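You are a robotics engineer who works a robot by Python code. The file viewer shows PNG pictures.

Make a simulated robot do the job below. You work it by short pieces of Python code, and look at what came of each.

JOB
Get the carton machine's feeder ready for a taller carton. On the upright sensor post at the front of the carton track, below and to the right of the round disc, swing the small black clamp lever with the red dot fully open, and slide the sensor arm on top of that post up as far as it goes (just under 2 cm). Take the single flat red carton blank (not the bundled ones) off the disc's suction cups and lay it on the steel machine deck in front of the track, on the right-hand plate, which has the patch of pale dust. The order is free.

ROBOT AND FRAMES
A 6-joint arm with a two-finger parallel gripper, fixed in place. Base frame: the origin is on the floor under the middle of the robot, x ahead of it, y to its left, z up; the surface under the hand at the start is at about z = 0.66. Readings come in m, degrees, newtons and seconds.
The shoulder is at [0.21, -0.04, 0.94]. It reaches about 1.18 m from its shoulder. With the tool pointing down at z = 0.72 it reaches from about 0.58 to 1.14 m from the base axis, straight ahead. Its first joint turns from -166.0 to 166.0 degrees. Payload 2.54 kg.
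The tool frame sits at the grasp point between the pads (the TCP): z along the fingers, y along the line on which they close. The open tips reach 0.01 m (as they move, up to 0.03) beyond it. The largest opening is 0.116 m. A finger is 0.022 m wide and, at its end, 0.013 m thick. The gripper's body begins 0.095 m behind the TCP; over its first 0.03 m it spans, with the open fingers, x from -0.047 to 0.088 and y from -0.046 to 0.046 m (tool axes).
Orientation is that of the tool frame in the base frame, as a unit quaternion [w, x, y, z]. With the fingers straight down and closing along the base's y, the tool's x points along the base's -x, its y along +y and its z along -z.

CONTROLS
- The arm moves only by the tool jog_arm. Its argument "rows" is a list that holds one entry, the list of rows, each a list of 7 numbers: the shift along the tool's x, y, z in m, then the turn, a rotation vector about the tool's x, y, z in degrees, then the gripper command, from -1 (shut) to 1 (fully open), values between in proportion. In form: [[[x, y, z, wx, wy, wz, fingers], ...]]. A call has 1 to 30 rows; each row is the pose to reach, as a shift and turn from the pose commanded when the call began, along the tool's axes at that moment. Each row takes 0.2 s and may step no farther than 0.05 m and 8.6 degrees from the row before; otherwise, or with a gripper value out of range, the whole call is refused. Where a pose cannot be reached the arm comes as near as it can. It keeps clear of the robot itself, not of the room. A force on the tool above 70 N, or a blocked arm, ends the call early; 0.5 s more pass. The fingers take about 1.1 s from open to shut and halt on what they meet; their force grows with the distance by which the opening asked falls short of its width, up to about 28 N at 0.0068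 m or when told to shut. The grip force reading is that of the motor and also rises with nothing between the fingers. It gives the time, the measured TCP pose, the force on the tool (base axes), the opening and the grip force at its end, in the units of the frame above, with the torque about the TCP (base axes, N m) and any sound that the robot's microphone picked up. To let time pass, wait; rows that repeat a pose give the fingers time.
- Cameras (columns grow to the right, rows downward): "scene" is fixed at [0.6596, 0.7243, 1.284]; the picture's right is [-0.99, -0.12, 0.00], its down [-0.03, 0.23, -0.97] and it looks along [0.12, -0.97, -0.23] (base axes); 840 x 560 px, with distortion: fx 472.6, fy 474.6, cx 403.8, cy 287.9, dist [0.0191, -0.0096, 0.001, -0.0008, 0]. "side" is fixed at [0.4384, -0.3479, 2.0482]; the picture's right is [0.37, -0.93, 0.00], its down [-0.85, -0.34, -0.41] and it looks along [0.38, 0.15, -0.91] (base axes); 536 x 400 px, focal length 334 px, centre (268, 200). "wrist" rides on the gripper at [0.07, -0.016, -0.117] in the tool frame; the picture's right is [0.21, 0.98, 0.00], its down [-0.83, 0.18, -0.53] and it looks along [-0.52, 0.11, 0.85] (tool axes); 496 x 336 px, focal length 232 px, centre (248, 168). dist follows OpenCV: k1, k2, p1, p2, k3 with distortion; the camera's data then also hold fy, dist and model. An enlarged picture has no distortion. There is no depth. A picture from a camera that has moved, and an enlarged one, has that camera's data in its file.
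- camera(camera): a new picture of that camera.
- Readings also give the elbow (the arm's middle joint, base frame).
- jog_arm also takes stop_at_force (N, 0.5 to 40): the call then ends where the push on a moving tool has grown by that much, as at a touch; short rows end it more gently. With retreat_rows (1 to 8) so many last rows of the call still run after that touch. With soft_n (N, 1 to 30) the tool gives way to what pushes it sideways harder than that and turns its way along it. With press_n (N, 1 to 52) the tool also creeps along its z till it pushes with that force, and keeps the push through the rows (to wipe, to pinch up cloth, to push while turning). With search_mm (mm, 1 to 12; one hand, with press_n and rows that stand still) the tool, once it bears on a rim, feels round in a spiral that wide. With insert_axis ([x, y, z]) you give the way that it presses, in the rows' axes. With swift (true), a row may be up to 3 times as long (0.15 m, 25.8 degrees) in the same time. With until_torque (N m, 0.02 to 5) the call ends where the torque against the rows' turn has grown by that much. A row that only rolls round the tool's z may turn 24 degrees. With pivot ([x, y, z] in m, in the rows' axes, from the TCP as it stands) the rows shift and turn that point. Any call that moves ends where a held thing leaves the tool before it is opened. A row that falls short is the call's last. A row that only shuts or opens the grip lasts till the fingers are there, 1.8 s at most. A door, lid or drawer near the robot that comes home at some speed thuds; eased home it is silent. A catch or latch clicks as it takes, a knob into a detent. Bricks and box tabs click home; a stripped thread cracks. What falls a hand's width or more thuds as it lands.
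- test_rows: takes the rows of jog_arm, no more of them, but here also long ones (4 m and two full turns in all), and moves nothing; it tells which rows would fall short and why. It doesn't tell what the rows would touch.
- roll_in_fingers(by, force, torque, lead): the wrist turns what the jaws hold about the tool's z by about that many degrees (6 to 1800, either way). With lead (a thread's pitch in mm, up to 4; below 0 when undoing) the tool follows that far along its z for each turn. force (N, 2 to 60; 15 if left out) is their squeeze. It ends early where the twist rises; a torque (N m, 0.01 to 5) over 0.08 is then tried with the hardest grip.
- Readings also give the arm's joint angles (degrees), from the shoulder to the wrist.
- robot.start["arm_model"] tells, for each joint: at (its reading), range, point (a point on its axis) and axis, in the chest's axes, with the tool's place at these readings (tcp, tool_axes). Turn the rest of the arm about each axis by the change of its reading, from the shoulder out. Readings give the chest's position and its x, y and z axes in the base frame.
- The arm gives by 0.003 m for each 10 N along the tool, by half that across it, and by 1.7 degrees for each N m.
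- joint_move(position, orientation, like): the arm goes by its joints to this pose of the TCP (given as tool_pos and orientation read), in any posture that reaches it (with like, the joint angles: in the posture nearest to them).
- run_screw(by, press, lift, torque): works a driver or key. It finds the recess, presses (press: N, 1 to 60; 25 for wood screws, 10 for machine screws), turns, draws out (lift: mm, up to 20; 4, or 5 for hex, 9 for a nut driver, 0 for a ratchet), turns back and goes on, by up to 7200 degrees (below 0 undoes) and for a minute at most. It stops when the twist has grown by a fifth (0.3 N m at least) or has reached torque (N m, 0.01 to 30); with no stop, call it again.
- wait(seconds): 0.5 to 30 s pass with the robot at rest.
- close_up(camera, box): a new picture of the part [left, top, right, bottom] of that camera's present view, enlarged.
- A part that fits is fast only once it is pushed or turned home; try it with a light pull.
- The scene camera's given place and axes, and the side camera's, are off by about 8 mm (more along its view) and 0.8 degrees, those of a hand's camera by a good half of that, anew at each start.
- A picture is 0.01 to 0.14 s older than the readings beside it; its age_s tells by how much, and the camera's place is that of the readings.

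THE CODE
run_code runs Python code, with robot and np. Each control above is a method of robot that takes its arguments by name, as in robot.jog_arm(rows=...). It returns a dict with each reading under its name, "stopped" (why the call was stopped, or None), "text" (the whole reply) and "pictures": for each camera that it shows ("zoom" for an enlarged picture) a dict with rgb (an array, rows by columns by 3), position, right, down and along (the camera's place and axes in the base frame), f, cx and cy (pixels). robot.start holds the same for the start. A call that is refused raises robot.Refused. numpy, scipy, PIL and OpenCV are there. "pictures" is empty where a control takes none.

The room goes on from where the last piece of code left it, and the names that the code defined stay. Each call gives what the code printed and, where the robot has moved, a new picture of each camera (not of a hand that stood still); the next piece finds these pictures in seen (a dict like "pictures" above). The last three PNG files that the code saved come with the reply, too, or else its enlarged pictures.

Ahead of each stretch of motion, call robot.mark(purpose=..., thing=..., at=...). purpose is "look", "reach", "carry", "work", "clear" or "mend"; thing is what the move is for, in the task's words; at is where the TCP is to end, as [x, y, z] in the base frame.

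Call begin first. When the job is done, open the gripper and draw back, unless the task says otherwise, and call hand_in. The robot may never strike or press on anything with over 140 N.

Request:
begin()

```text
The code runs in /workdir/runs/start0.
time_s: 0.0
tool_pos: [0.8491, -0.06, 1.1743]
orientation: [0.0, -0.001, 1.0, -0.002]
ft_force: [-0.6, 0.2, -0.5]
wrist_torque: [-0.01, 0.01, 0.01]
gripper_width: 0.1159
finger_force: 0.0
joint angles: [1.8, 19.5, 0.0, 81.2, -0.1, 89.9, -1.8]
elbow: [0.3576, -0.0452, 1.3574]
chest position: [0.2111, -0.001, 0.9386]
chest axes: [[1.0, 0.0, -0.0009], [0.0, 1.0, 0.0003], [0.0009, -0.0003, 1.0]]
at 0 s; pictures: scene, wrist, side
```

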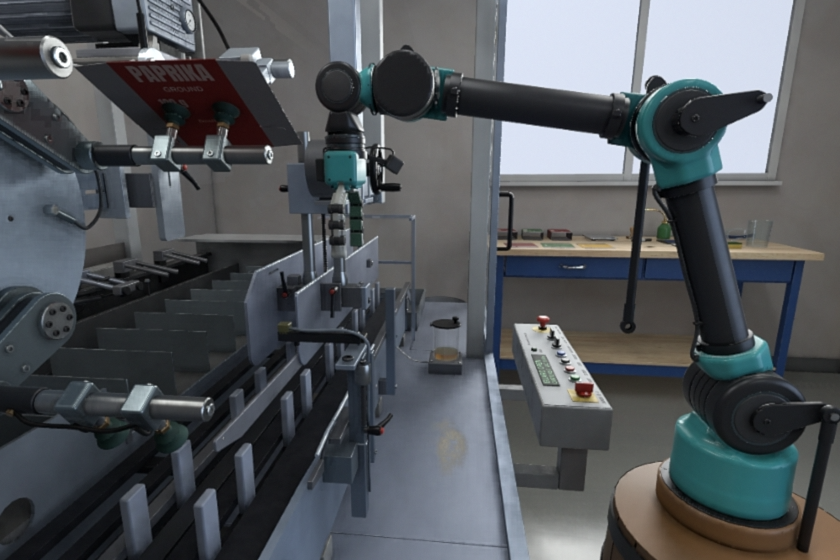

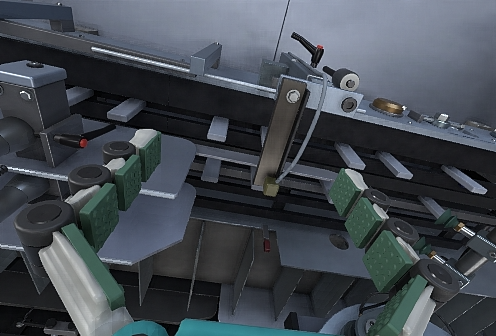

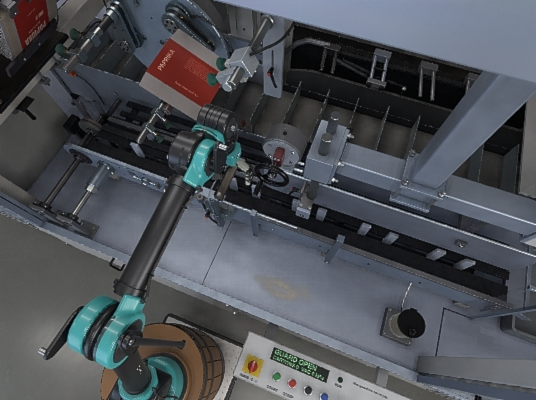

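```python
import json
print(robot.start.keys())
print(robot.start['arm_model'])
for k,v in robot.start['pictures'].items():
    print(k,{a:b for a,b in v.items() if a!='rgb'})
from PIL import Image
def save(p,name): Image.fromarray(p['rgb']).save(name)
z1=robot.close_up(camera='scene',box=[270,290,450,530]); save(z1['pictures']['zoom'],'a1.png')
z2=robot.close_up(camera='scene',box=[60,30,320,210]); save(z2['pictures']['zoom'],'a2.png')
z3=robot.close_up(camera='wrist',box=[230,20,380,210]); save(z3['pictures']['zoom'],'a3.png')
print({a:b for a,b in z1['pictures']['zoom'].items() if a!='rgb'}, z1['pictures']['zoom']['rgb'].shape)
```

```text
dict_keys(['stopped', 'text', 'time_s', 'tool_pos', 'orientation', 'ft_force', 'wrist_torque', 'gripper_width', 'finger_force', 'joint angles', 'elbow', 'chest position', 'chest axes', 'pictures', 'arm_model'])
{'at': [1.81, 19.51, 0.0, 81.19, -0.07, 89.93, -1.77], 'range': [[-164.0, 164.0], [-52.0, 84.0], [0.0, 0.0], [28.0, 167.0], [-164.0, 164.0], [-115.0, 115.0], [-172.0, 172.0]], 'point': [[-0.0007, -0.0398, -0.1591], [-0.0009, -0.0397, 0.0009], [0.0436, -0.0411, 0.1268], [0.1473, -0.0443, 0.4207], [0.5372, -0.0566, 0.4815], [0.6372, -0.0598, 0.4816], [0.6373, -0.0599, 0.4166]], 'axis': [[0.0009, -0.0003, -1.0], [0.0, 0.0, 0.0], [0.0, 0.0, 0.0], [0.0, 0.0, 0.0], [0.9995, -0.0316, 0.0009], [0.0316, 0.9995, -0.0015], [0.0022, -0.0015, -1.0]], 'slides': [False, False, False, False, False, False, False], 'tcp': [0.6377, -0.0601, 0.2366], 'tool_axes': [[-1.0, 0.0007, -0.0022], [0.0007, 1.0, -0.0015], [0.0022, -0.0015, -1.0]]}
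scene {'position': array([0.6596, 0.7243, 1.284 ]), 'right': array([-0.993 , -0.1183,  0.    ]), 'down': array([-0.027 ,  0.2262, -0.9737]), 'along': array([ 0.1152, -0.9669, -0.2278]), 'f': 472.6, 'cx': 403.8, 'cy': 287.9, 'fy': 474.6, 'dist': array([ 0.0191, -0.0096,  0.001 , -0.0008,  0.    ]), 'model': 'radial', 'age_s': 0.013}
wrist {'position': array([ 0.7785, -0.0782,  1.2906]), 'right': array([-0.2137,  0.9769, -0.0021]), 'down': array([0.8259, 0.1818, 0.5338]), 'along': array([ 0.5218,  0.1124, -0.8456]), 'f': 232.5, 'cx': 248.0, 'cy': 168.0, 'age_s': 0.018}
side {'position': array([ 0.4384, -0.3479,  2.0482]), 'right': array([ 0.3682, -0.9298,  0.    ]), 'down': array([-0.847 , -0.3354, -0.4125]), 'along': array([ 0.3835,  0.1519, -0.911 ]), 'f': 333.7, 'cx': 268.0, 'cy': 200.0, 'age_s': 0.023}
{'position': array([0.6596, 0.7243, 1.284 ]), 'right': array([-0.993 , -0.1183,  0.    ]), 'down': array([-0.027 ,  0.2262, -0.9737]), 'along': array([ 0.1152, -0.9669, -0.2278]), 'f': 1122.3, 'cx': 523.5, 'cy': -5.1, 'age_s': 0.013} (564, 840, 3)
at 0 s; pictures: a1.png, a2.png, a3.png
```

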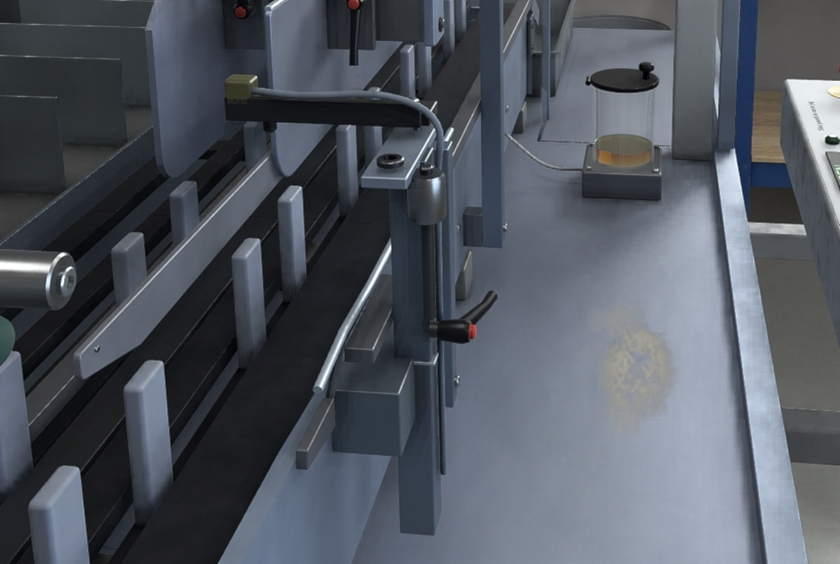

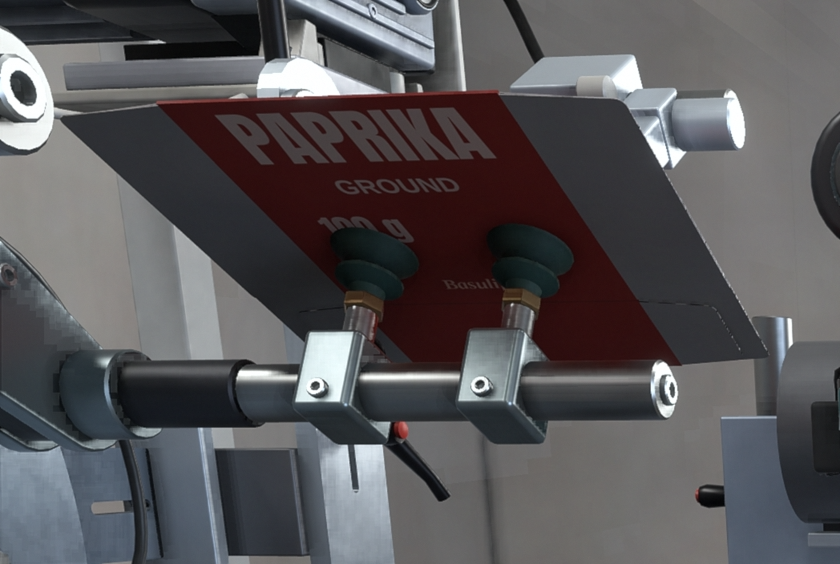

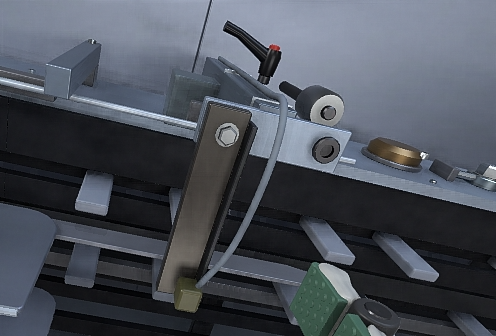

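```python
Z={}
def zoom(cam,box,name):
    z=robot.close_up(camera=cam,box=box)['pictures']['zoom']; save(z,name+'.png'); Z[name]=z; return z
zoom('scene',[320,385,425,455],'s_lever')
zoom('wrist',[265,22,365,90],'w_lever')
zoom('scene',[270,305,400,392],'s_arm')
```

```text
at 0 s; pictures: s_lever.png, w_lever.png, s_arm.png
```

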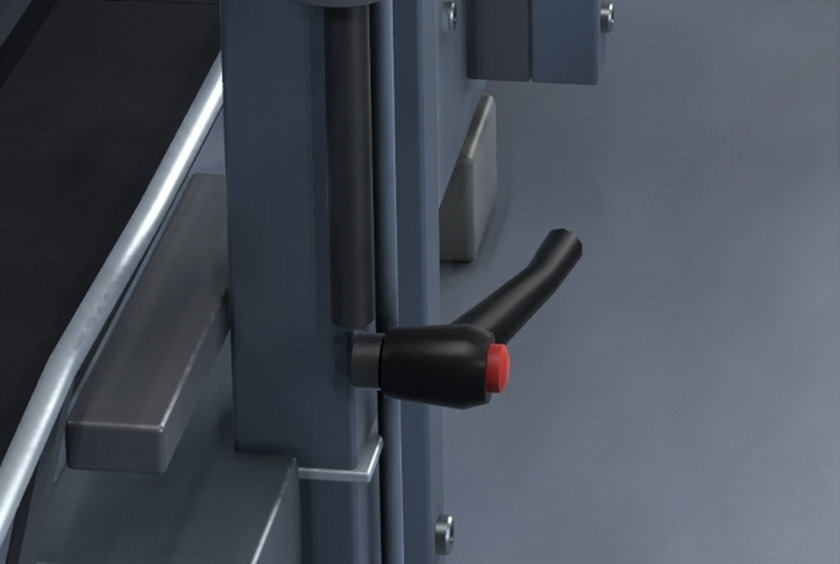

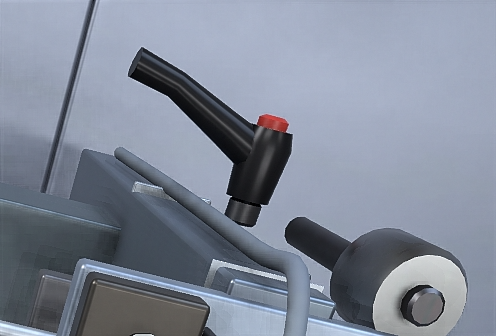

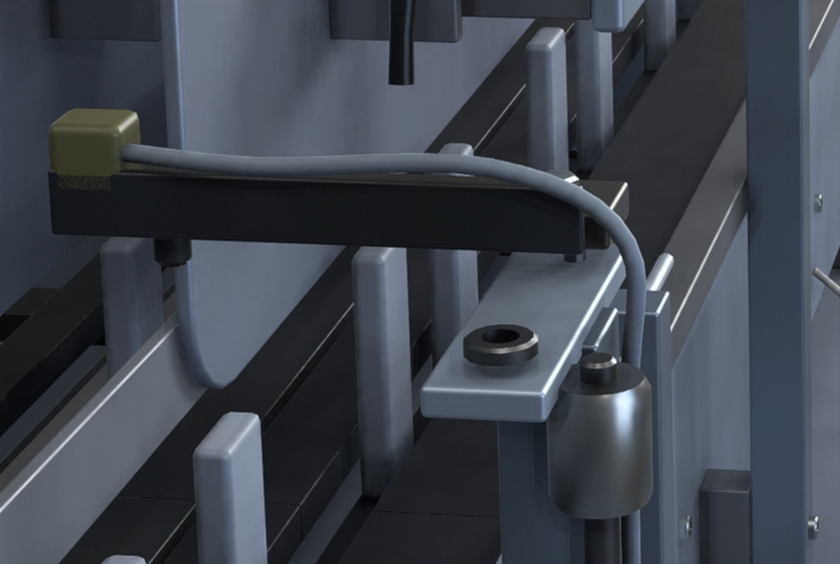

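```python
zoom('side',[130,20,270,125],'d_blank')
zoom('side',[170,160,290,250],'d_post')
zoom('side',[170,190,450,400],'d_deck')
```

```text
at 0 s; pictures: d_blank.png, d_post.png, d_deck.png
```

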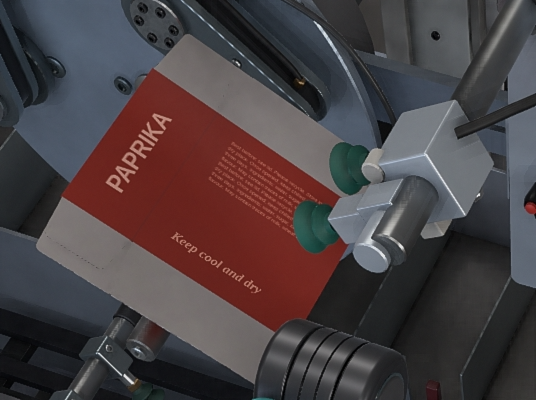

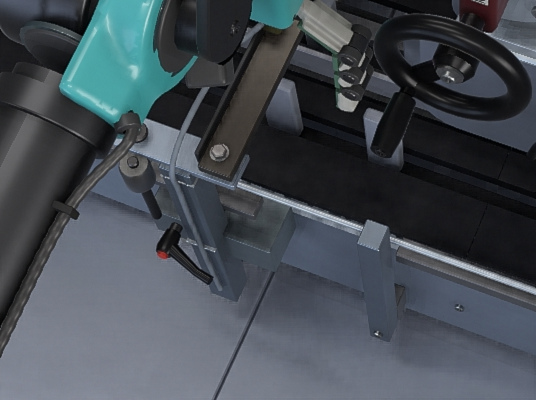

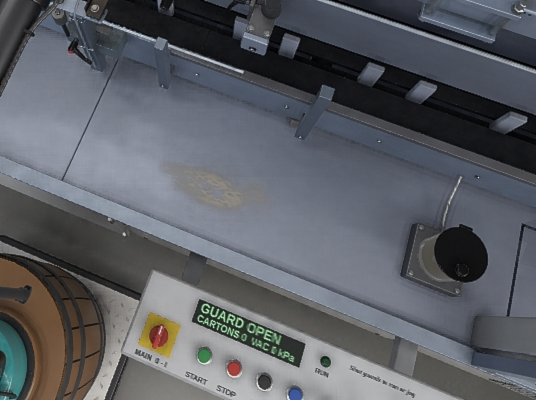

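```python
import cv2
from scipy.spatial.transform import Rotation as Rot
np.set_printoptions(precision=4,suppress=True)
def ray(p,u,v):
    if 'dist' in p and p.get('dist') is not None:
        K=np.array([[p['f'],0,p['cx']],[0,p.get('fy',p['f']),p['cy']],[0,0,1]])
        x,y=cv2.undistortPoints(np.array([[[u,v]]],float),K,np.array(p['dist'],float))[0,0]
    else:
        x=(u-p['cx'])/p['f']; y=(v-p['cy'])/p.get('fy',p['f'])
    d=np.array(p['along'])+x*np.array(p['right'])+y*np.array(p['down'])
    return np.array(p['position'],float),d/np.linalg.norm(d)
def tri(*obs):
    A=np.zeros((3,3));b=np.zeros(3);rs=[ray(*o) for o in obs]
    for o,d in rs:
        M=np.eye(3)-np.outer(d,d);A+=M;b+=M@o
    X=np.linalg.solve(A,b)
    return X,np.array([np.linalg.norm(np.cross(X-o,d)) for o,d in rs])
def proj(p,X):
    q=np.array(X)-p['position'];x=q@p['right']/(q@p['along']);y=q@p['down']/(q@p['along'])
    if 'dist' in p and p.get('dist') is not None:
        k1,k2,p1,p2,k3=p['dist'];r2=x*x+y*y;c=1+k1*r2+k2*r2*r2
        x,y=x*c+2*p1*x*y+p2*(r2+2*x*x),y*c+p1*(r2+2*y*y)+2*p2*x*y
    return np.array([p['cx']+p['f']*x,p['cy']+p.get('fy',p['f'])*y])
def onplane(p,u,v,ax,val):
    o,d=ray(p,u,v);return o+d*(val-o[ax])/d[ax]
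Z['a1']=z1['pictures']['zoom'];Z['a2']=z2['pictures']['zoom'];Z['a3']=z3['pictures']['zoom']
print('red dot',tri((Z['s_lever'],503,368),(Z['w_lever'],274,120),(Z['d_post'],162,254)))
print('red dot s+w',tri((Z['s_lever'],503,368),(Z['w_lever'],274,120)))
print('tip',tri((Z['s_lever'],566,243),(Z['w_lever'],136,62),(Z['d_post'],210,279)))
print('tip s+w',tri((Z['s_lever'],566,243),(Z['w_lever'],136,62)))
print('base',tri((Z['s_lever'],354,360),(Z['w_lever'],240,218),(Z['d_post'],177,227)))
print('bolt',tri((Z['s_arm'],563,174),(Z['a3'],227,135),(Z['d_post'],219,152)))
print('sensor',tri((Z['s_arm'],95,115),(Z['a3'],187,297)))
print('ring',tri((Z['s_arm'],501,336),(Z['a3'],326,150)))
print('roller top',tri((Z['s_arm'],599,358),(Z['a3'],329,113),(Z['d_post'],133,161)))
print('blank c1',tri((Z['a2'],60,116),(Z['d_blank'],189,33)))
print('blank red1',tri((Z['a2'],158,103),(Z['d_blank'],153,69)))
print('blank red2',tri((Z['a2'],499,92),(Z['d_blank'],63,197)))
print('blank c2',tri((Z['a2'],622,98),(Z['d_blank'],35,246)))
print('blank red2 far',tri((Z['a2'],680,365),(Z['d_blank'],275,331)))
print('dust',tri((Z['a1'],638,368),(Z['d_deck'],213,187)))
```

```text
red dot (array([0.7803, 0.0365, 0.883 ]), array([0.0046, 0.0067, 0.0022]))
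red dot s+w (array([0.7813, 0.0369, 0.8838]), array([0.0056, 0.0056]))
tip (array([ 0.7743, -0.0114,  0.8855]), array([0.0046, 0.0068, 0.0024]))
tip s+w (array([ 0.7754, -0.0108,  0.8865]), array([0.0056, 0.0056]))
base (array([0.8095, 0.0362, 0.8824]), array([0.0029, 0.0069, 0.0042]))
bolt (array([ 0.8294, -0.0164,  1.0323]), array([0.0029, 0.0067, 0.0039]))
sensor (array([ 0.9508, -0.0108,  1.0465]), array([0.0018, 0.0018]))
ring (array([0.8305, 0.0554, 1.0166]), array([0.0044, 0.0044]))
roller top (array([0.8068, 0.05  , 1.0087]), array([0.003 , 0.0066, 0.0038]))
blank c1 (array([1.1041, 0.1804, 1.4047]), array([0.0023, 0.0023]))
blank red1 (array([1.0604, 0.1857, 1.4067]), array([0.0025, 0.0025]))
blank red2 (array([0.9312, 0.1836, 1.4072]), array([0.003, 0.003]))
blank c2 (array([0.888 , 0.18  , 1.4053]), array([0.0026, 0.0026]))
blank red2 far (array([0.9315, 0.0401, 1.3271]), array([0.0021, 0.0021]))
dust (array([ 0.6708, -0.3109,  0.6536]), array([0.0057, 0.0057]))
at 0 s; pictures: none, as the robot has not moved
```

```python
zoom('scene',[240,120,465,300],'s_grip')
zoom('side',[150,95,310,215],'d_grip')
zoom('wrist',[0,0,496,336],'w_all')
S0=robot.start['pictures']
tcp=np.array(robot.start['tool_pos'])
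for n in ['s_grip','d_grip','w_all']:
    print(n,proj(Z[n],tcp),proj(Z[n],tcp+[0,0.058,0]),proj(Z[n],tcp-[0,0.058,0]))
```

```text
s_grip [404.2732 386.1933] [377.4093 401.8004] [427.6385 372.6187]
d_grip [264.796  256.3769] [206.3113 235.6896] [324.3231 277.433 ]
w_all [252.9753 167.2145] [344.3932 184.3048] [152.4385 148.4193]
at 0 s; pictures: s_grip.png, d_grip.png, w_all.png
```

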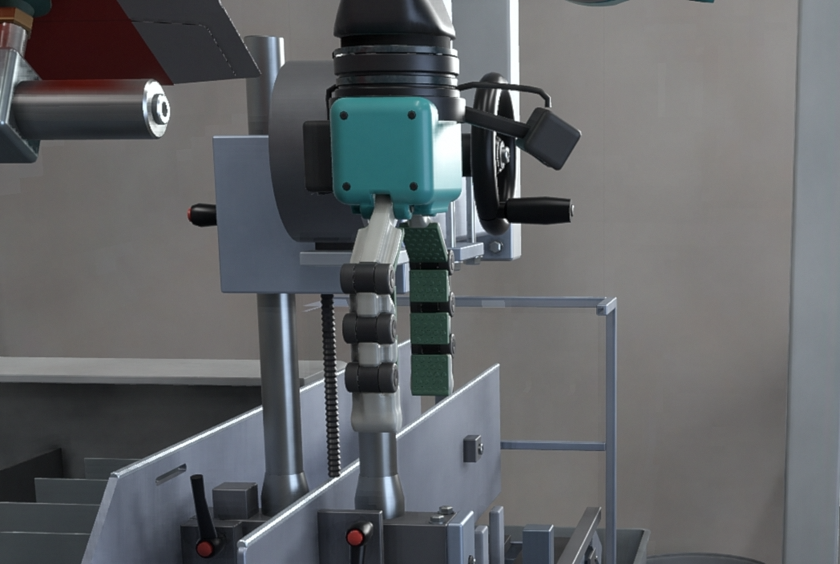

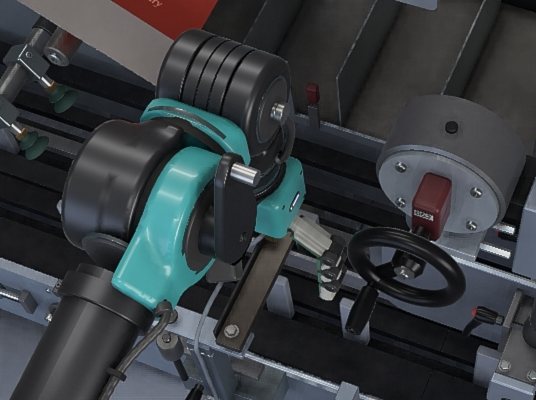

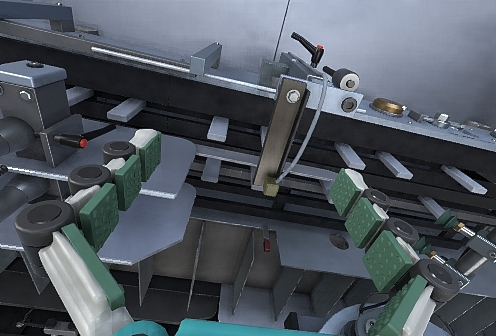

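```python
zoom('scene',[400,290,670,490],'s_panel')
zoom('side',[220,310,400,400],'d_panel')
zoom('scene',[300,380,560,560],'s_deck')
```

```text
at 0 s; pictures: s_panel.png, d_panel.png, s_deck.png
```

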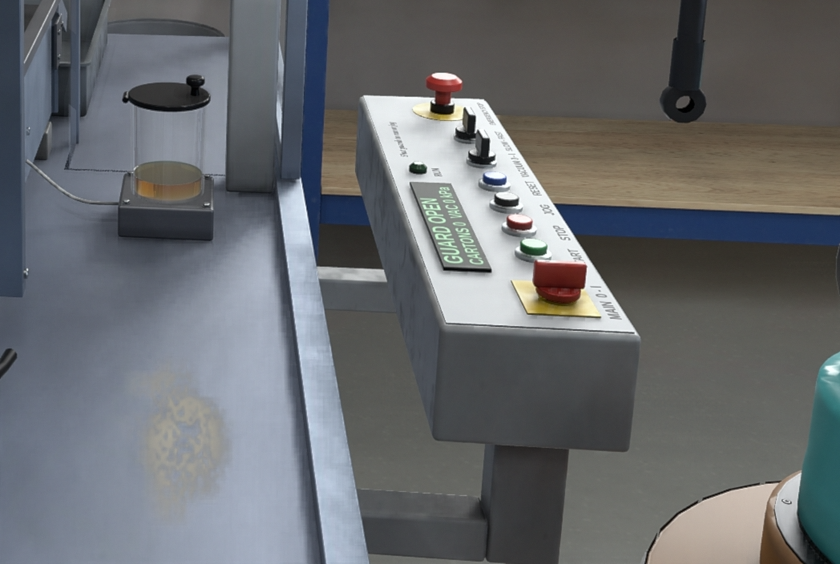

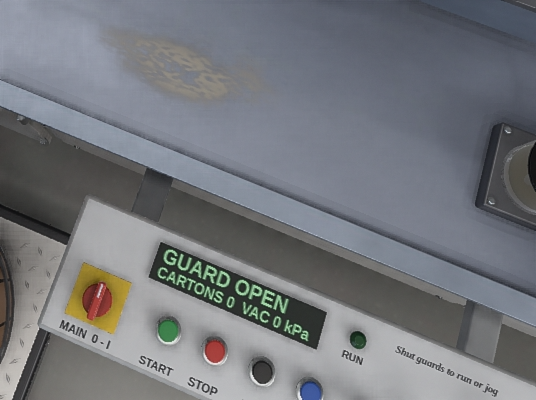

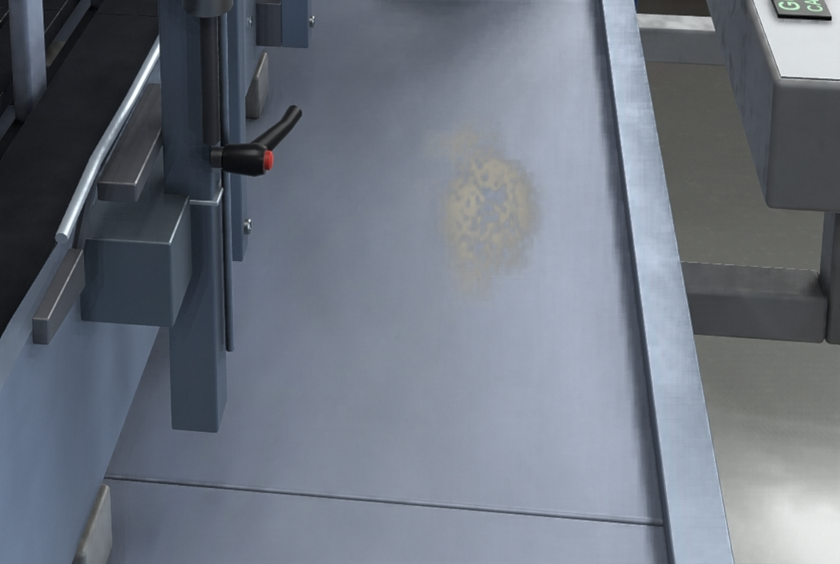

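```python
zoom('wrist',[60,110,200,230],'w_fl')
zoom('wrist',[310,150,450,270],'w_fr')
zoom('scene',[310,200,400,270],'s_tips')
```

```text
at 0 s; pictures: w_fl.png, w_fr.png, s_tips.png
```

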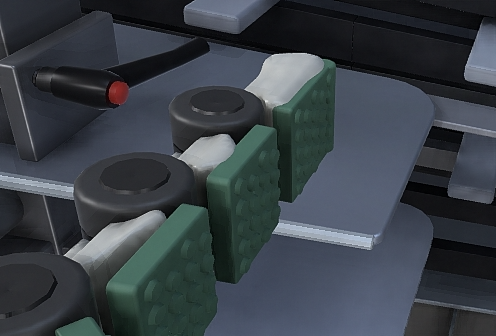

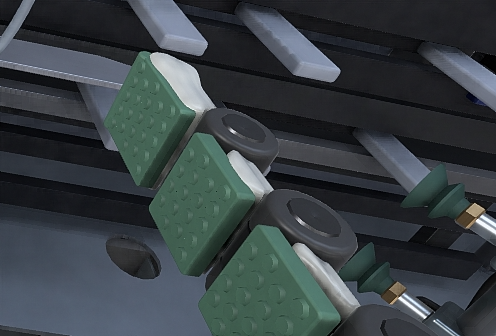

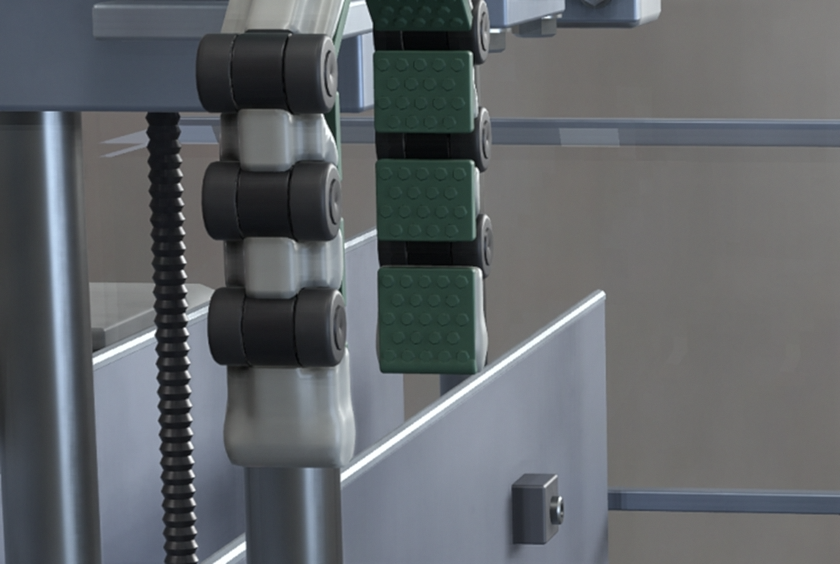

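```python
print('panel corner in',tri((Z['s_panel'],443,325),(Z['d_panel'],89,197)))
print('panel corner out',tri((Z['s_panel'],638,335),(Z['d_panel'],39,323)))
print('green',tri((Z['s_panel'],534,245),(Z['d_panel'],168,330)))
print('run',tri((Z['s_panel'],418,167),(Z['d_panel'],358,340)))
print('main',tri((Z['s_panel'],560,263),(Z['d_panel'],97,300)))
print('seam front',tri((Z['s_deck'],663,524),(Z['d_deck'],63,180)))
print('seam back',tri((Z['s_deck'],105,479),(Z['d_deck'],121,56)))
for uv in [(663,524),(105,479),(600,0),(735,560),(668,560),(634,0)]: print(uv,onplane(Z['s_deck'],*uv,2,0.657))
for uv in [(0,157),(0,180),(470,355),(470,378),(402,276),(415,222),(161,88),(298,138)]: print(uv,onplane(Z['d_deck'],*uv,2,0.657))
print('oiler',onplane(Z['s_panel'],119,236,2,0.657),onplane(Z['s_panel'],213,240,2,0.657))
print('post bottom',tri((Z['s_deck'],218,432),(Z['d_post'],215,295)))
print('bracket post top',tri((Z['d_post'],374,234),(Z['a3'],60,75)))
# fingers in tool frame
def RT(r): 
    q=r['orientation']; return Rot.from_quat([q[1],q[2],q[3],q[0]]).as_matrix(),np.array(r['tool_pos'])
R0,p0=RT(robot.start)
for n,uv,y in [('w_fl',(335,62),-0.058),('w_fl',(333,148),-0.058),('w_fl',(292,110),-0.058),('w_fl',(292,201),-0.058),('w_fr',(141,52),0.058),('w_fr',(106,118),0.058),('w_fr',(184,113),0.058),('w_fr',(141,187),0.058)]:
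    o,d=ray(Z[n],*uv);o=R0.T@(o-p0);d=R0.T@d
    print(n,uv,o+d*(y-o[1])/d[1])
for uv in [(380,372),(476,373),(378,268),(476,268)]:
    o,d=ray(Z['s_tips'],*uv);o=R0.T@(o-p0);d=R0.T@d
    print(uv,o+d*(-0.058-o[1])/d[1])
```

```text
panel corner in (array([ 0.47  , -0.266 ,  0.7951]), array([0.0022, 0.0022]))
panel corner out (array([ 0.3269, -0.2645,  0.7962]), array([0.0038, 0.0038]))
green (array([ 0.3742, -0.4008,  0.8083]), array([0.0038, 0.0038]))
run (array([ 0.4425, -0.6001,  0.8029]), array([0.0033, 0.0033]))
main (array([ 0.3741, -0.317 ,  0.8293]), array([0.0034, 0.0034]))
seam front (array([ 0.5672, -0.0038,  0.6519]), array([0.0041, 0.0041]))
seam back (array([ 0.8814, -0.003 ,  0.6488]), array([0.0008, 0.0008]))
(663, 524) [0.564 0.003 0.657]
(105, 479) [0.8793 0.0061 0.657 ]
(600, 0) [ 0.5629 -0.698   0.657 ]
(735, 560) [0.528  0.0244 0.657 ]
(668, 560) [0.5637 0.0287 0.657 ]
(634, 0) [ 0.529 -0.702  0.657]
(0, 157) [0.5646 0.1444 0.657 ]
(0, 180) [0.5207 0.1205 0.657 ]
(470, 355) [ 0.5606 -0.8874  0.657 ]
(470, 378) [ 0.5217 -0.8951  0.657 ]
(402, 276) [ 0.6514 -0.7309  0.657 ]
(415, 222) [ 0.7646 -0.7311  0.657 ]
(161, 88) [ 0.84   -0.1223  0.657 ]
(298, 138) [ 0.8448 -0.4489  0.657 ]
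oiler [ 0.7499 -0.7272  0.657 ] [ 0.6418 -0.7286  0.657 ]
post bottom (array([0.8085, 0.0267, 0.7116]), array([0.0003, 0.0003]))
bracket post top (array([ 0.8397, -0.1348,  0.942 ]), array([0.0004, 0.0004]))
w_fl (335, 62) [ 0.0034 -0.058   0.0155]
w_fl (333, 148) [-0.0188 -0.058   0.0152]
w_fl (292, 110) [ 0.0049 -0.058  -0.0098]
w_fl (292, 201) [-0.0154 -0.058  -0.0107]
w_fr (141, 52) [0.0048 0.058  0.0104]
w_fr (106, 118) [-0.0154  0.058   0.0109]
w_fr (184, 113) [ 0.0056  0.058  -0.0135]
w_fr (141, 187) [-0.0148  0.058  -0.0137]
(380, 372) [-0.0097 -0.058   0.0136]
(476, 373) [ 0.0124 -0.058   0.0135]
(378, 268) [-0.0096 -0.058  -0.0099]
(476, 268) [ 0.0129 -0.058  -0.0102]
at 0 s; pictures: none, as the robot has not moved
```

```python
from scipy.spatial.transform import Slerp
from scipy.interpolate import CubicSpline
last=robot.start
def G(w): return float(np.clip(2*w/0.116-1,-1,1))
def mkrows(poses,ref=None):
    R,p=RT(last) if ref is None else ref
    rows=[]
    for P,Rm,g in poses:
        rows.append([*map(float,R.T@(np.array(P)-p)),*map(float,np.degrees(Rot.from_matrix(R.T@Rm).as_rotvec())),float(g)])
    return rows
def steps(rows):
    a=np.vstack([np.zeros(7),rows]);rs=Rot.from_rotvec(np.radians(a[:,3:6]))
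    return np.linalg.norm(np.diff(a[:,:3],axis=0),axis=1).max(),np.degrees((rs[:-1].inv()*rs[1:]).magnitude()).max()
def ori(yaw,pitch,roll):
    # yaw about base z, pitch = degrees below level, roll about tool z (0: camera underneath)
    B=np.array([[0,0,1],[0,1,0],[-1,0,0]],float)
    return Rot.from_euler('z',yaw,degrees=True).as_matrix()@Rot.from_euler('y',pitch,degrees=True).as_matrix()@B@Rot.from_euler('z',roll,degrees=True).as_matrix()
def show(r):
    print({k:r[k] for k in ['stopped','time_s','tool_pos','ft_force','wrist_torque','gripper_width','finger_force','joint angles'] if k in r})
def go(poses,**kw):
    global last
    rows=mkrows(poses)
    last=robot.jog_arm(rows=[rows],**kw); show(last); return last
def bez(pts,t):
    pts=[np.array(p,float) for p in pts]
    while len(pts)>1: pts=[a*(1-t)+b*t for a,b in zip(pts[:-1],pts[1:])]
    return pts[0]
def ease(n):
    t=np.arange(1,n+1)/n
    return 0.5*t+0.5*(3*t*t-2*t**3)
print(ori(0,90,0),ori(0,0,90))
def path1(t):
    P=bez([p0,(0.73,-0.04,1.15),(0.70,0.0,1.0),(0.725,0.008,0.90)],t)
    return P,ori(0,90*(1-t),90*t),G(0.116+(0.04-0.116)*min(1,t*1.6))
poses=[path1(t) for t in ease(24)]
rows=mkrows(poses);print(steps(rows))
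print(robot.test_rows(rows=[rows])['text'])
for t in np.linspace(0,1,9): 
    P,Rm,g=path1(t);print(t,P,P-0.245*Rm[:,2],g)
print('wheel handle',tri((Z['s_grip'],572,210),(Z['d_grip'],352,330)))
```

```text
[[-1.  0.  0.]
 [ 0.  1.  0.]
 [-0.  0. -1.]] [[ 0.  0.  1.]
 [ 1.  0.  0.]
 [-0.  1.  0.]]
(np.float64(0.018170026201337522), np.float64(6.618998147653837))
would fall short: row 20, 21, 22, 23, 24 (row 20: joint 3 at its end (1 is at the shoulder); short by 0.005 m and 1.0 degrees; no clear posture reaches the last pose from here; it does with the tool turned by [0.0, 30.0, 0.0] degrees about the base axes)
0.0 [ 0.8491 -0.06    1.1743] [ 0.8491 -0.06    1.4193] 1.0
0.125 [ 0.8085 -0.0517  1.1596] [ 0.7608 -0.0517  1.3999] 0.7379310344827585
0.25 [ 0.7759 -0.0421  1.1353] [ 0.6822 -0.0421  1.3616] 0.4758620689655171
0.375 [ 0.7509 -0.0318  1.1032] [ 0.6148 -0.0318  1.3069] 0.21379310344827562
0.5 [ 0.733  -0.0215  1.0655] [ 0.5598 -0.0215  1.2388] -0.048275862068965725
0.625 [ 0.7219 -0.0118  1.0243] [ 0.5182 -0.0118  1.1604] -0.3103448275862071
0.75 [ 0.7171 -0.0032  0.9816] [ 0.4907 -0.0032  1.0754] -0.3103448275862071
0.875 [0.7183 0.0036 0.9395] [0.478  0.0036 0.9873] -0.3103448275862071
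1.0 [0.725 0.008 0.9  ] [0.48  0.008 0.9  ] -0.3103448275862071
wheel handle (array([ 0.7722, -0.18  ,  1.265 ]), array([0.0004, 0.0004]))
at 0 s; pictures: scene, wrist, side
```

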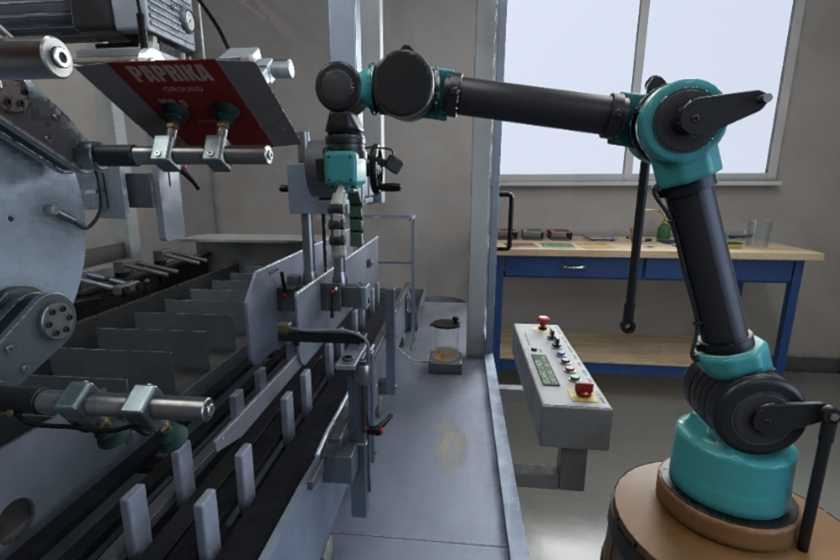

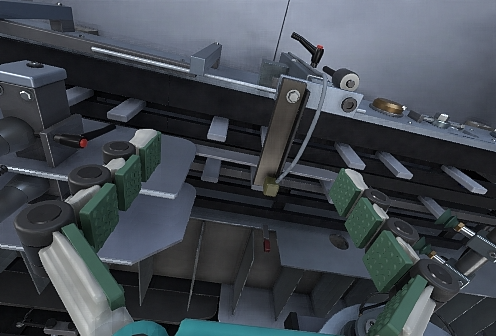

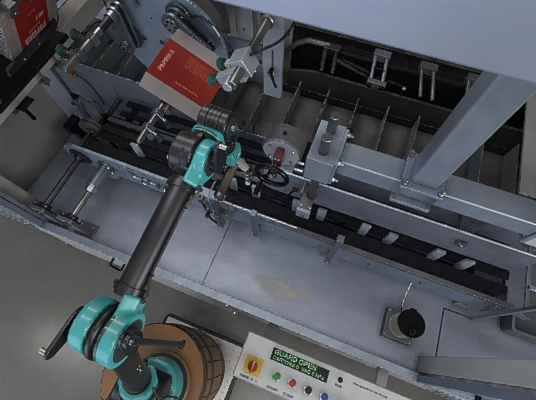

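```python
def test(poses):
    return robot.test_rows(rows=[mkrows(poses)])['text']
mid=(np.array([0.76,0,1.05]),ori(0,45,45),0)
for pitch in [0,10,20,30]:
    for x in [0.73,0.745,0.76,0.775]:
        print(pitch,x,test([mid,((x,0.008,0.885),ori(0,pitch,90),0)])[:150])
```

```text
0 0.73 would fall short: row 2 (row 2: joint 3 at its end (1 is at the shoulder); short by 0.049 m and 19.0 degrees; no clear posture reaches the last pose f
0 0.745 would fall short: row 2 (row 2: joint 3 at its end (1 is at the shoulder); short by 0.048 m and 18.0 degrees; no clear posture reaches the last pose f
0 0.76 would fall short: row 2 (row 2: joint 3 at its end (1 is at the shoulder); short by 0.046 m and 18.0 degrees; no clear posture reaches the last pose f
0 0.775 would fall short: row 2 (row 2: joint 3 at its end (1 is at the shoulder); short by 0.045 m and 17.0 degrees; no clear posture reaches the last pose f
10 0.73 would fall short: row 2 (row 2: joint 3 at its end (1 is at the shoulder); short by 0.033 m and 11.0 degrees; no clear posture reaches the last pose f
10 0.745 would fall short: row 2 (row 2: joint 3 at its end (1 is at the shoulder); short by 0.031 m and 10.0 degrees; no clear posture reaches the last pose f
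10 0.76 would fall short: row 2 (row 2: joint 3 at its end (1 is at the shoulder); short by 0.029 m and 10.0 degrees; no clear posture reaches the last pose f
10 0.775 would fall short: row 2 (row 2: joint 3 at its end (1 is at the shoulder); short by 0.027 m and 9.0 degrees; no clear posture reaches the last pose fr
20 0.73 would fall short: row 2 (row 2: joint 3 at its end (1 is at the shoulder); short by 0.011 m and 3.0 degrees; no clear posture reaches the last pose fr
20 0.745 would fall short: row 2 (row 2: joint 3 at its end (1 is at the shoulder); short by 0.009 m and 2.0 degrees; no clear posture reaches the last pose fr
20 0.76 would fall short: row 2 (row 2: joint 3 at its end (1 is at the shoulder); short by 0.006 m and 2.0 degrees; no clear posture reaches the last pose fr
20 0.775 would fall short: row 2 (row 2: joint 3 at its end (1 is at the shoulder); short by 0.003 m and 1.0 degrees; no clear posture reaches the last pose fr
30 0.73 every row is in reach
30 0.745 every row is in reach
30 0.76 every row is in reach
30 0.775 every row is in reach
at 0 s; pictures: scene, wrist, side
```

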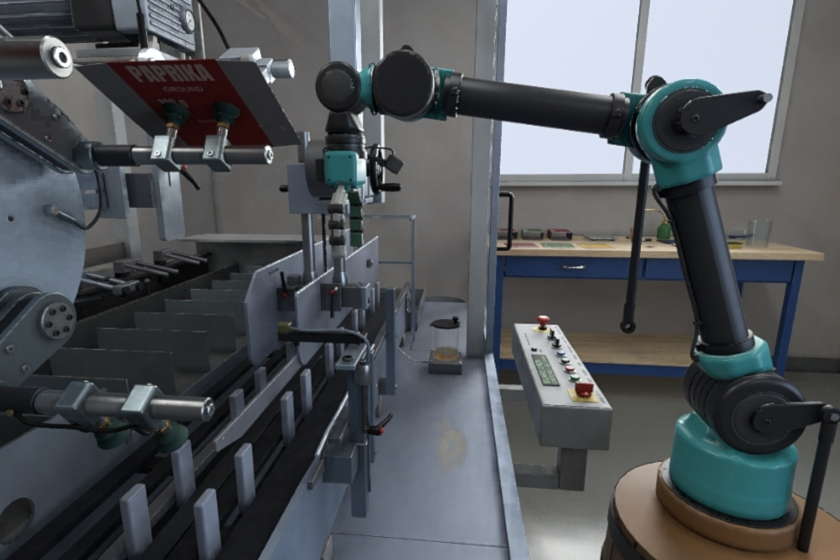

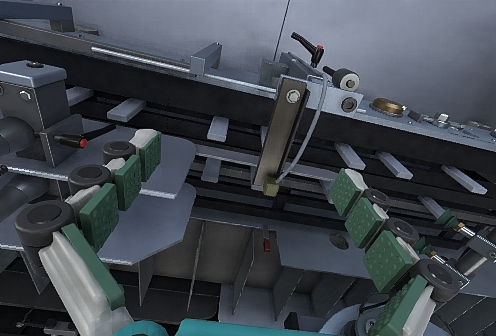

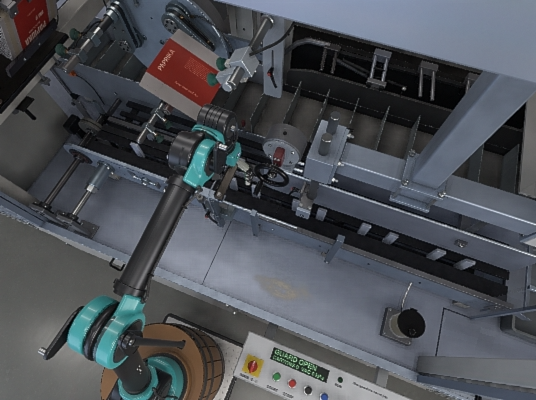

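```python
def path1(t):
    P=bez([p0,(0.74,-0.04,1.15),(0.69,-0.005,1.02),(0.715,0.0,0.925)],t)
    return P,ori(0,90-60*t,90*t),G(0.116+(0.03-0.116)*min(1,t*1.3))
ts=ease(18)
poses=[path1(t) for t in ts]
print(steps(mkrows(poses)),ts)
robot.mark(purpose='reach',thing='small black clamp lever with the red dot',at=[0.765,0.0,0.895])
r=go(poses[:10])
W={}
W['m1']=robot.camera(camera='wrist')['pictures']['wrist']; POSE={'m0':RT(robot.start),'m1':RT(r)}
```

```text
(np.float64(0.022445399876576524), np.float64(7.491880229143278)) [0.0322 0.0727 0.1204 0.1742 0.2332 0.2963 0.3625 0.4307 0.5    0.5693
 0.6375 0.7037 0.7668 0.8258 0.8796 0.9273 0.9678 1.    ]
{'stopped': None, 'time_s': 2.6, 'tool_pos': [0.7247, -0.02, 1.056], 'ft_force': [0.5, -0.2, 0.7], 'wrist_torque': [0.01, -0.01, -0.05], 'gripper_width': 0.0526, 'finger_force': 0.1, 'joint angles': [-3.0, -13.2, 0.0, 107.0, -1.8, 55.7, 54.9]}
at 3 s; pictures: scene, wrist, side
```

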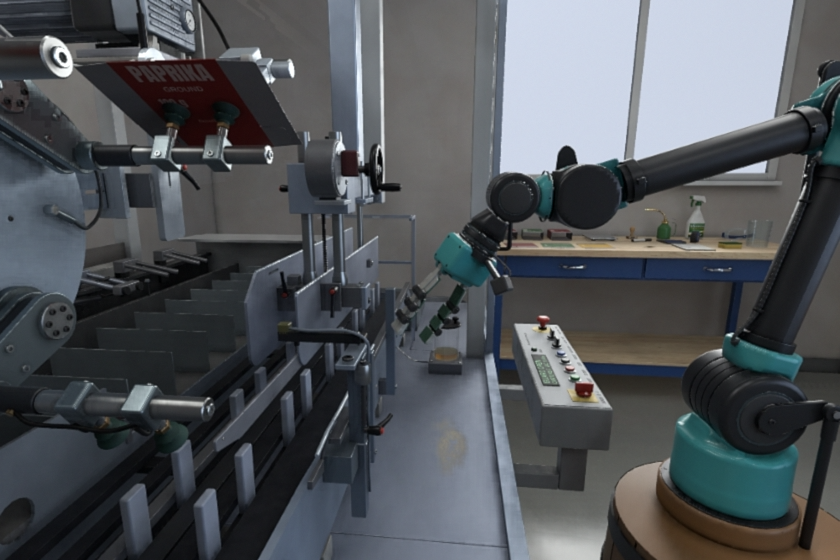

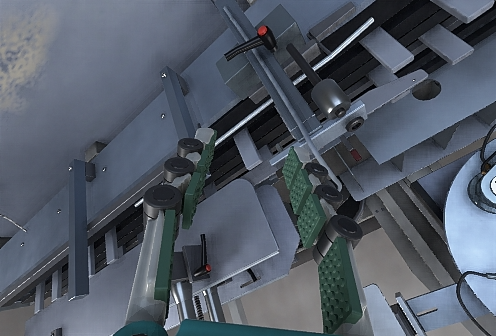

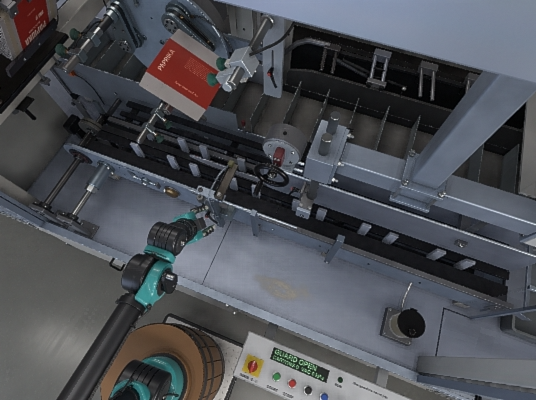

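```python
zoom('wrist',[205,10,325,92],'m1_lever')
zoom('wrist',[240,70,400,210],'m1_top')
zoom('side',[175,150,265,240],'d_post2')
```

```text
at 3 s; pictures: m1_lever.png, m1_top.png, d_post2.png
```

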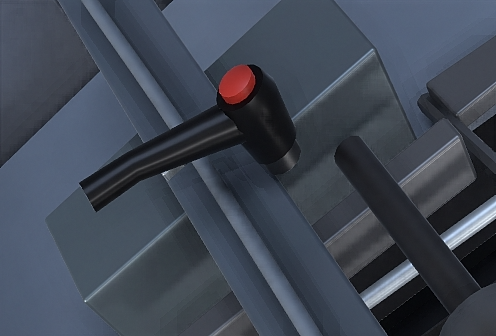

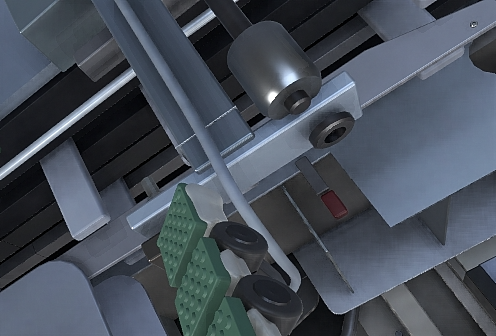

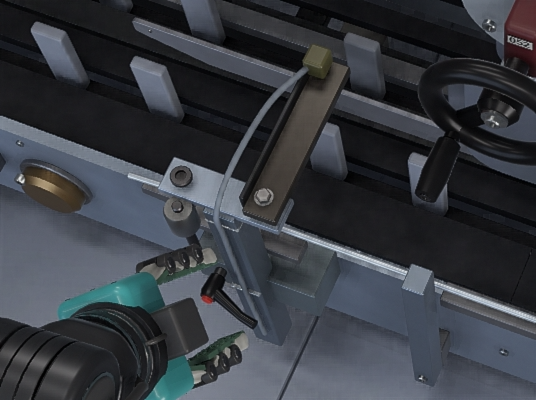

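```python
zoom('scene',[375,225,525,355],'m1_sgrip')
zoom('side',[130,20,270,125],'d_blank2')
zoom('wrist',[150,110,350,250],'m1_f')
```

```text
at 3 s; pictures: m1_sgrip.png, d_blank2.png, m1_f.png
```

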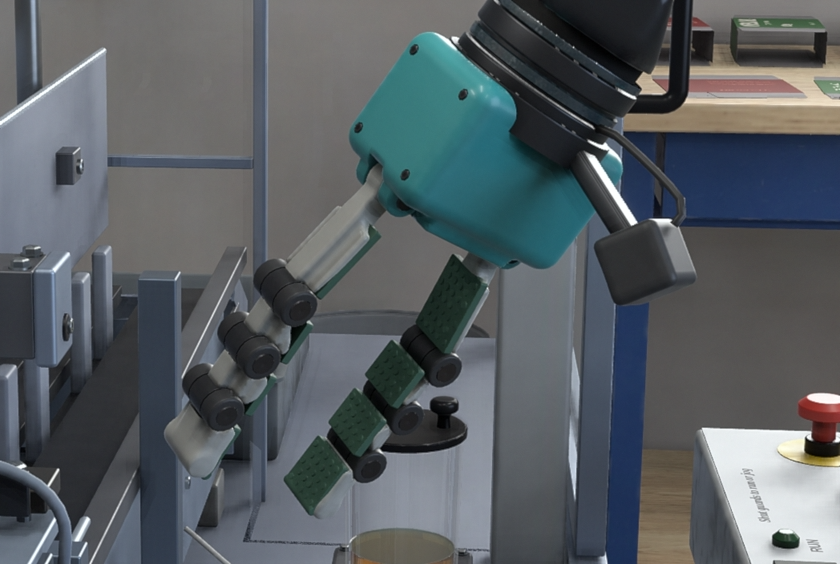

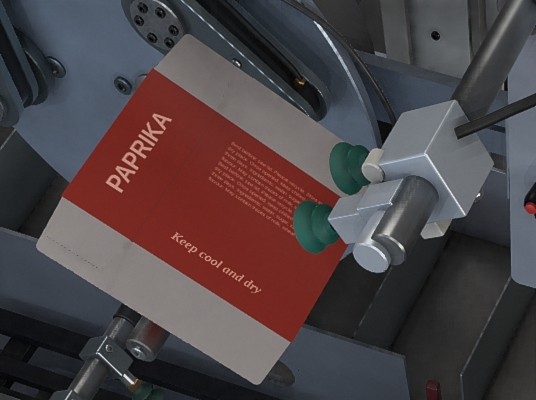

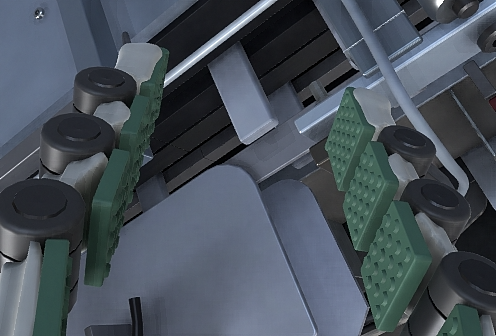

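```python
from scipy.optimize import least_squares
def camof(n):
    p=Z[n]['position']
    if np.allclose(p,S0['scene']['position'],atol=1e-3): return 0
    if np.allclose(p,S0['side']['position'],atol=1e-3): return 1
    return 2
CAL=np.zeros((3,6))
def cor(n,cal=None):
    c=(CAL if cal is None else cal)[camof(n)];p=dict(Z[n])
    M=np.array([p['right'],p['down'],p['along']]).T
    u,_,vt=np.linalg.svd(M);M=u@vt
    M2=M@Rot.from_rotvec(c[3:]).as_matrix()
    p['position']=np.array(p['position'])+M@c[:3];p['right'],p['down'],p['along']=M2.T
    return p
def T(*obs): return tri(*[(cor(n),u,v) for n,u,v in obs])
OBS={
'dot':[('s_lever',504,368),('w_lever',274,120),('d_post',162,254),('m1_lever',236,82),('d_post2',206,298)],
'tip':[('s_lever',566,243),('w_lever',136,62),('m1_lever',88,197),('d_post2',254,325)],
'bolt':[('a3',227,135),('d_post',219,152),('d_post2',263,196)],
'ring':[('s_arm',501,336),('a3',326,150),('m1_top',335,133),('d_post2',181,176)],
'roll':[('s_arm',599,358),('a3',329,113),('d_post',133,161),('m1_top',300,104),('d_post2',176,206),('w_lever',427,304)],
'sensor':[('s_arm',95,115),('a3',186,299),('d_post2',319,56)],
'c1':[('a2',60,116),('d_blank',189,33)],
'r1':[('a2',158,103),('d_blank',153,69)],
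'r2':[('a2',499,92),('d_blank',63,197)],
'r2f':[('a2',680,365),('d_blank2',291,341)],
'c3':[('a2',768,357),('d_blank2',258,387)],
'green':[('s_panel',534,245),('d_panel',168,330)],
'run':[('s_panel',418,167),('d_panel',358,340)],
'pc':[('s_panel',443,325),('d_panel',89,197)],
'seam':[('s_deck',663,524),('d_deck',63,180)],
'screw1':[('s_lever',448,534),('d_post2',423,378),('m1_f',None,None)],
}
OBS['screw1']=OBS['screw1'][:2]
# points that ride on the tool: (pose, tool-frame guess, sigma, observations)
TOBS={
'L1':(np.array([0.0105,-0.058,0.013]),[('w_fl',335,62,'m0'),('s_tips',476,373,'m0')]),
'L2':(np.array([-0.0105,-0.058,0.013]),[('w_fl',333,148,'m0'),('s_tips',380,372,'m0')]),
'L3':(np.array([0.0105,-0.058,-0.0105]),[('w_fl',292,110,'m0'),('s_tips',476,268,'m0')]),
'L4':(np.array([-0.0105,-0.058,-0.0105]),[('w_fl',292,201,'m0'),('s_tips',378,268,'m0')]),
'R1':(np.array([0.0105,0.058,0.013]),[('w_fr',141,52,'m0')]),
'R2':(np.array([-0.0105,0.058,0.013]),[('w_fr',106,118,'m0')]),
'R3':(np.array([0.0105,0.058,-0.0105]),[('w_fr',184,113,'m0')]),
'R4':(np.array([-0.0105,0.058,-0.0105]),[('w_fr',141,187,'m0')]),
}
def BA(verbose=True):
    global CAL,PT
    names=list(OBS);X0=np.array([T(*OBS[n])[0] for n in names])
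    def res(x,rep=False):
        cal=x[:18].reshape(3,6);dz=x[18];X=x[19:].reshape(-1,3);out=[]
        C={}
        def cc(n):
            if n not in C: C[n]=cor(n,cal)
            return C[n]
        def one(lbl,n,P,u,v,s0):
            p=cc(n);d=np.linalg.norm(P-p['position'])
            sig=np.hypot(1.5,s0*p['f']/d);e=(proj(p,P)-[u,v])
            if rep and np.abs(e/sig).max()>1.8: print(lbl,n,e,e*d/p['f']*1000,'mm')
            out.extend(e/sig)
        for nm,P in zip(names,X):
            for n,u,v in OBS[nm]: one(nm,n,P,u,v,0.0006)
        for nm,(q,obs) in TOBS.items():
            for n,u,v,ps in obs:
                R,p=POSE[ps];one(nm,n,p+R@(q+[0,0,dz]),u,v,0.001)
        for i,(a,b) in enumerate([(0.006,0.5),(0.006,0.5),(0.0035,0.35)]):
            out.extend(cal[i,:3]/[a,a,1.6*a]);out.extend(np.degrees(cal[i,3:])/b)
        out.append(dz/0.002)
        return np.array(out)
    s=least_squares(res,np.r_[CAL.ravel(),0,X0.ravel()],loss='soft_l1',x_scale=0.001)
    CAL=s.x[:18].reshape(3,6);PT=dict(zip(names,s.x[19:].reshape(-1,3)))
    res(s.x,True)
    print('cost',s.cost,'dz',s.x[18]);print(np.c_[CAL[:,:3]*1000,np.degrees(CAL[:,3:])])
    if verbose:
        for n in names: print(n,PT[n])
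BA()
```

```text
cost 9.876778255011804 dz -0.0017864336061218756
[[-1.0006  0.9477 14.315   0.2583 -0.1721  0.4869]
 [ 1.6003 -3.503   5.5416  0.0359 -0.0354  0.1843]
 [ 0.4862 -3.9295 -3.3861  0.1243 -0.0528 -0.1942]]
dot [0.7808 0.0342 0.8905]
tip [ 0.7748 -0.013   0.8928]
bolt [ 0.8306 -0.0165  1.0325]
ring [0.8286 0.0541 1.0205]
roll [0.8066 0.0484 1.0134]
sensor [ 0.9492 -0.0117  1.0505]
c1 [1.1031 0.1736 1.4073]
r1 [1.0598 0.1789 1.409 ]
r2 [0.9319 0.1776 1.4084]
r2f [0.9336 0.0256 1.3268]
c3 [0.8898 0.0294 1.3289]
green [ 0.3833 -0.3981  0.8126]
run [ 0.4507 -0.596   0.8078]
pc [ 0.4787 -0.2643  0.8006]
seam [ 0.5744 -0.0044  0.6616]
screw1 [ 0.8256 -0.137   0.7443]
at 3 s; pictures: none, as the robot has not moved
```

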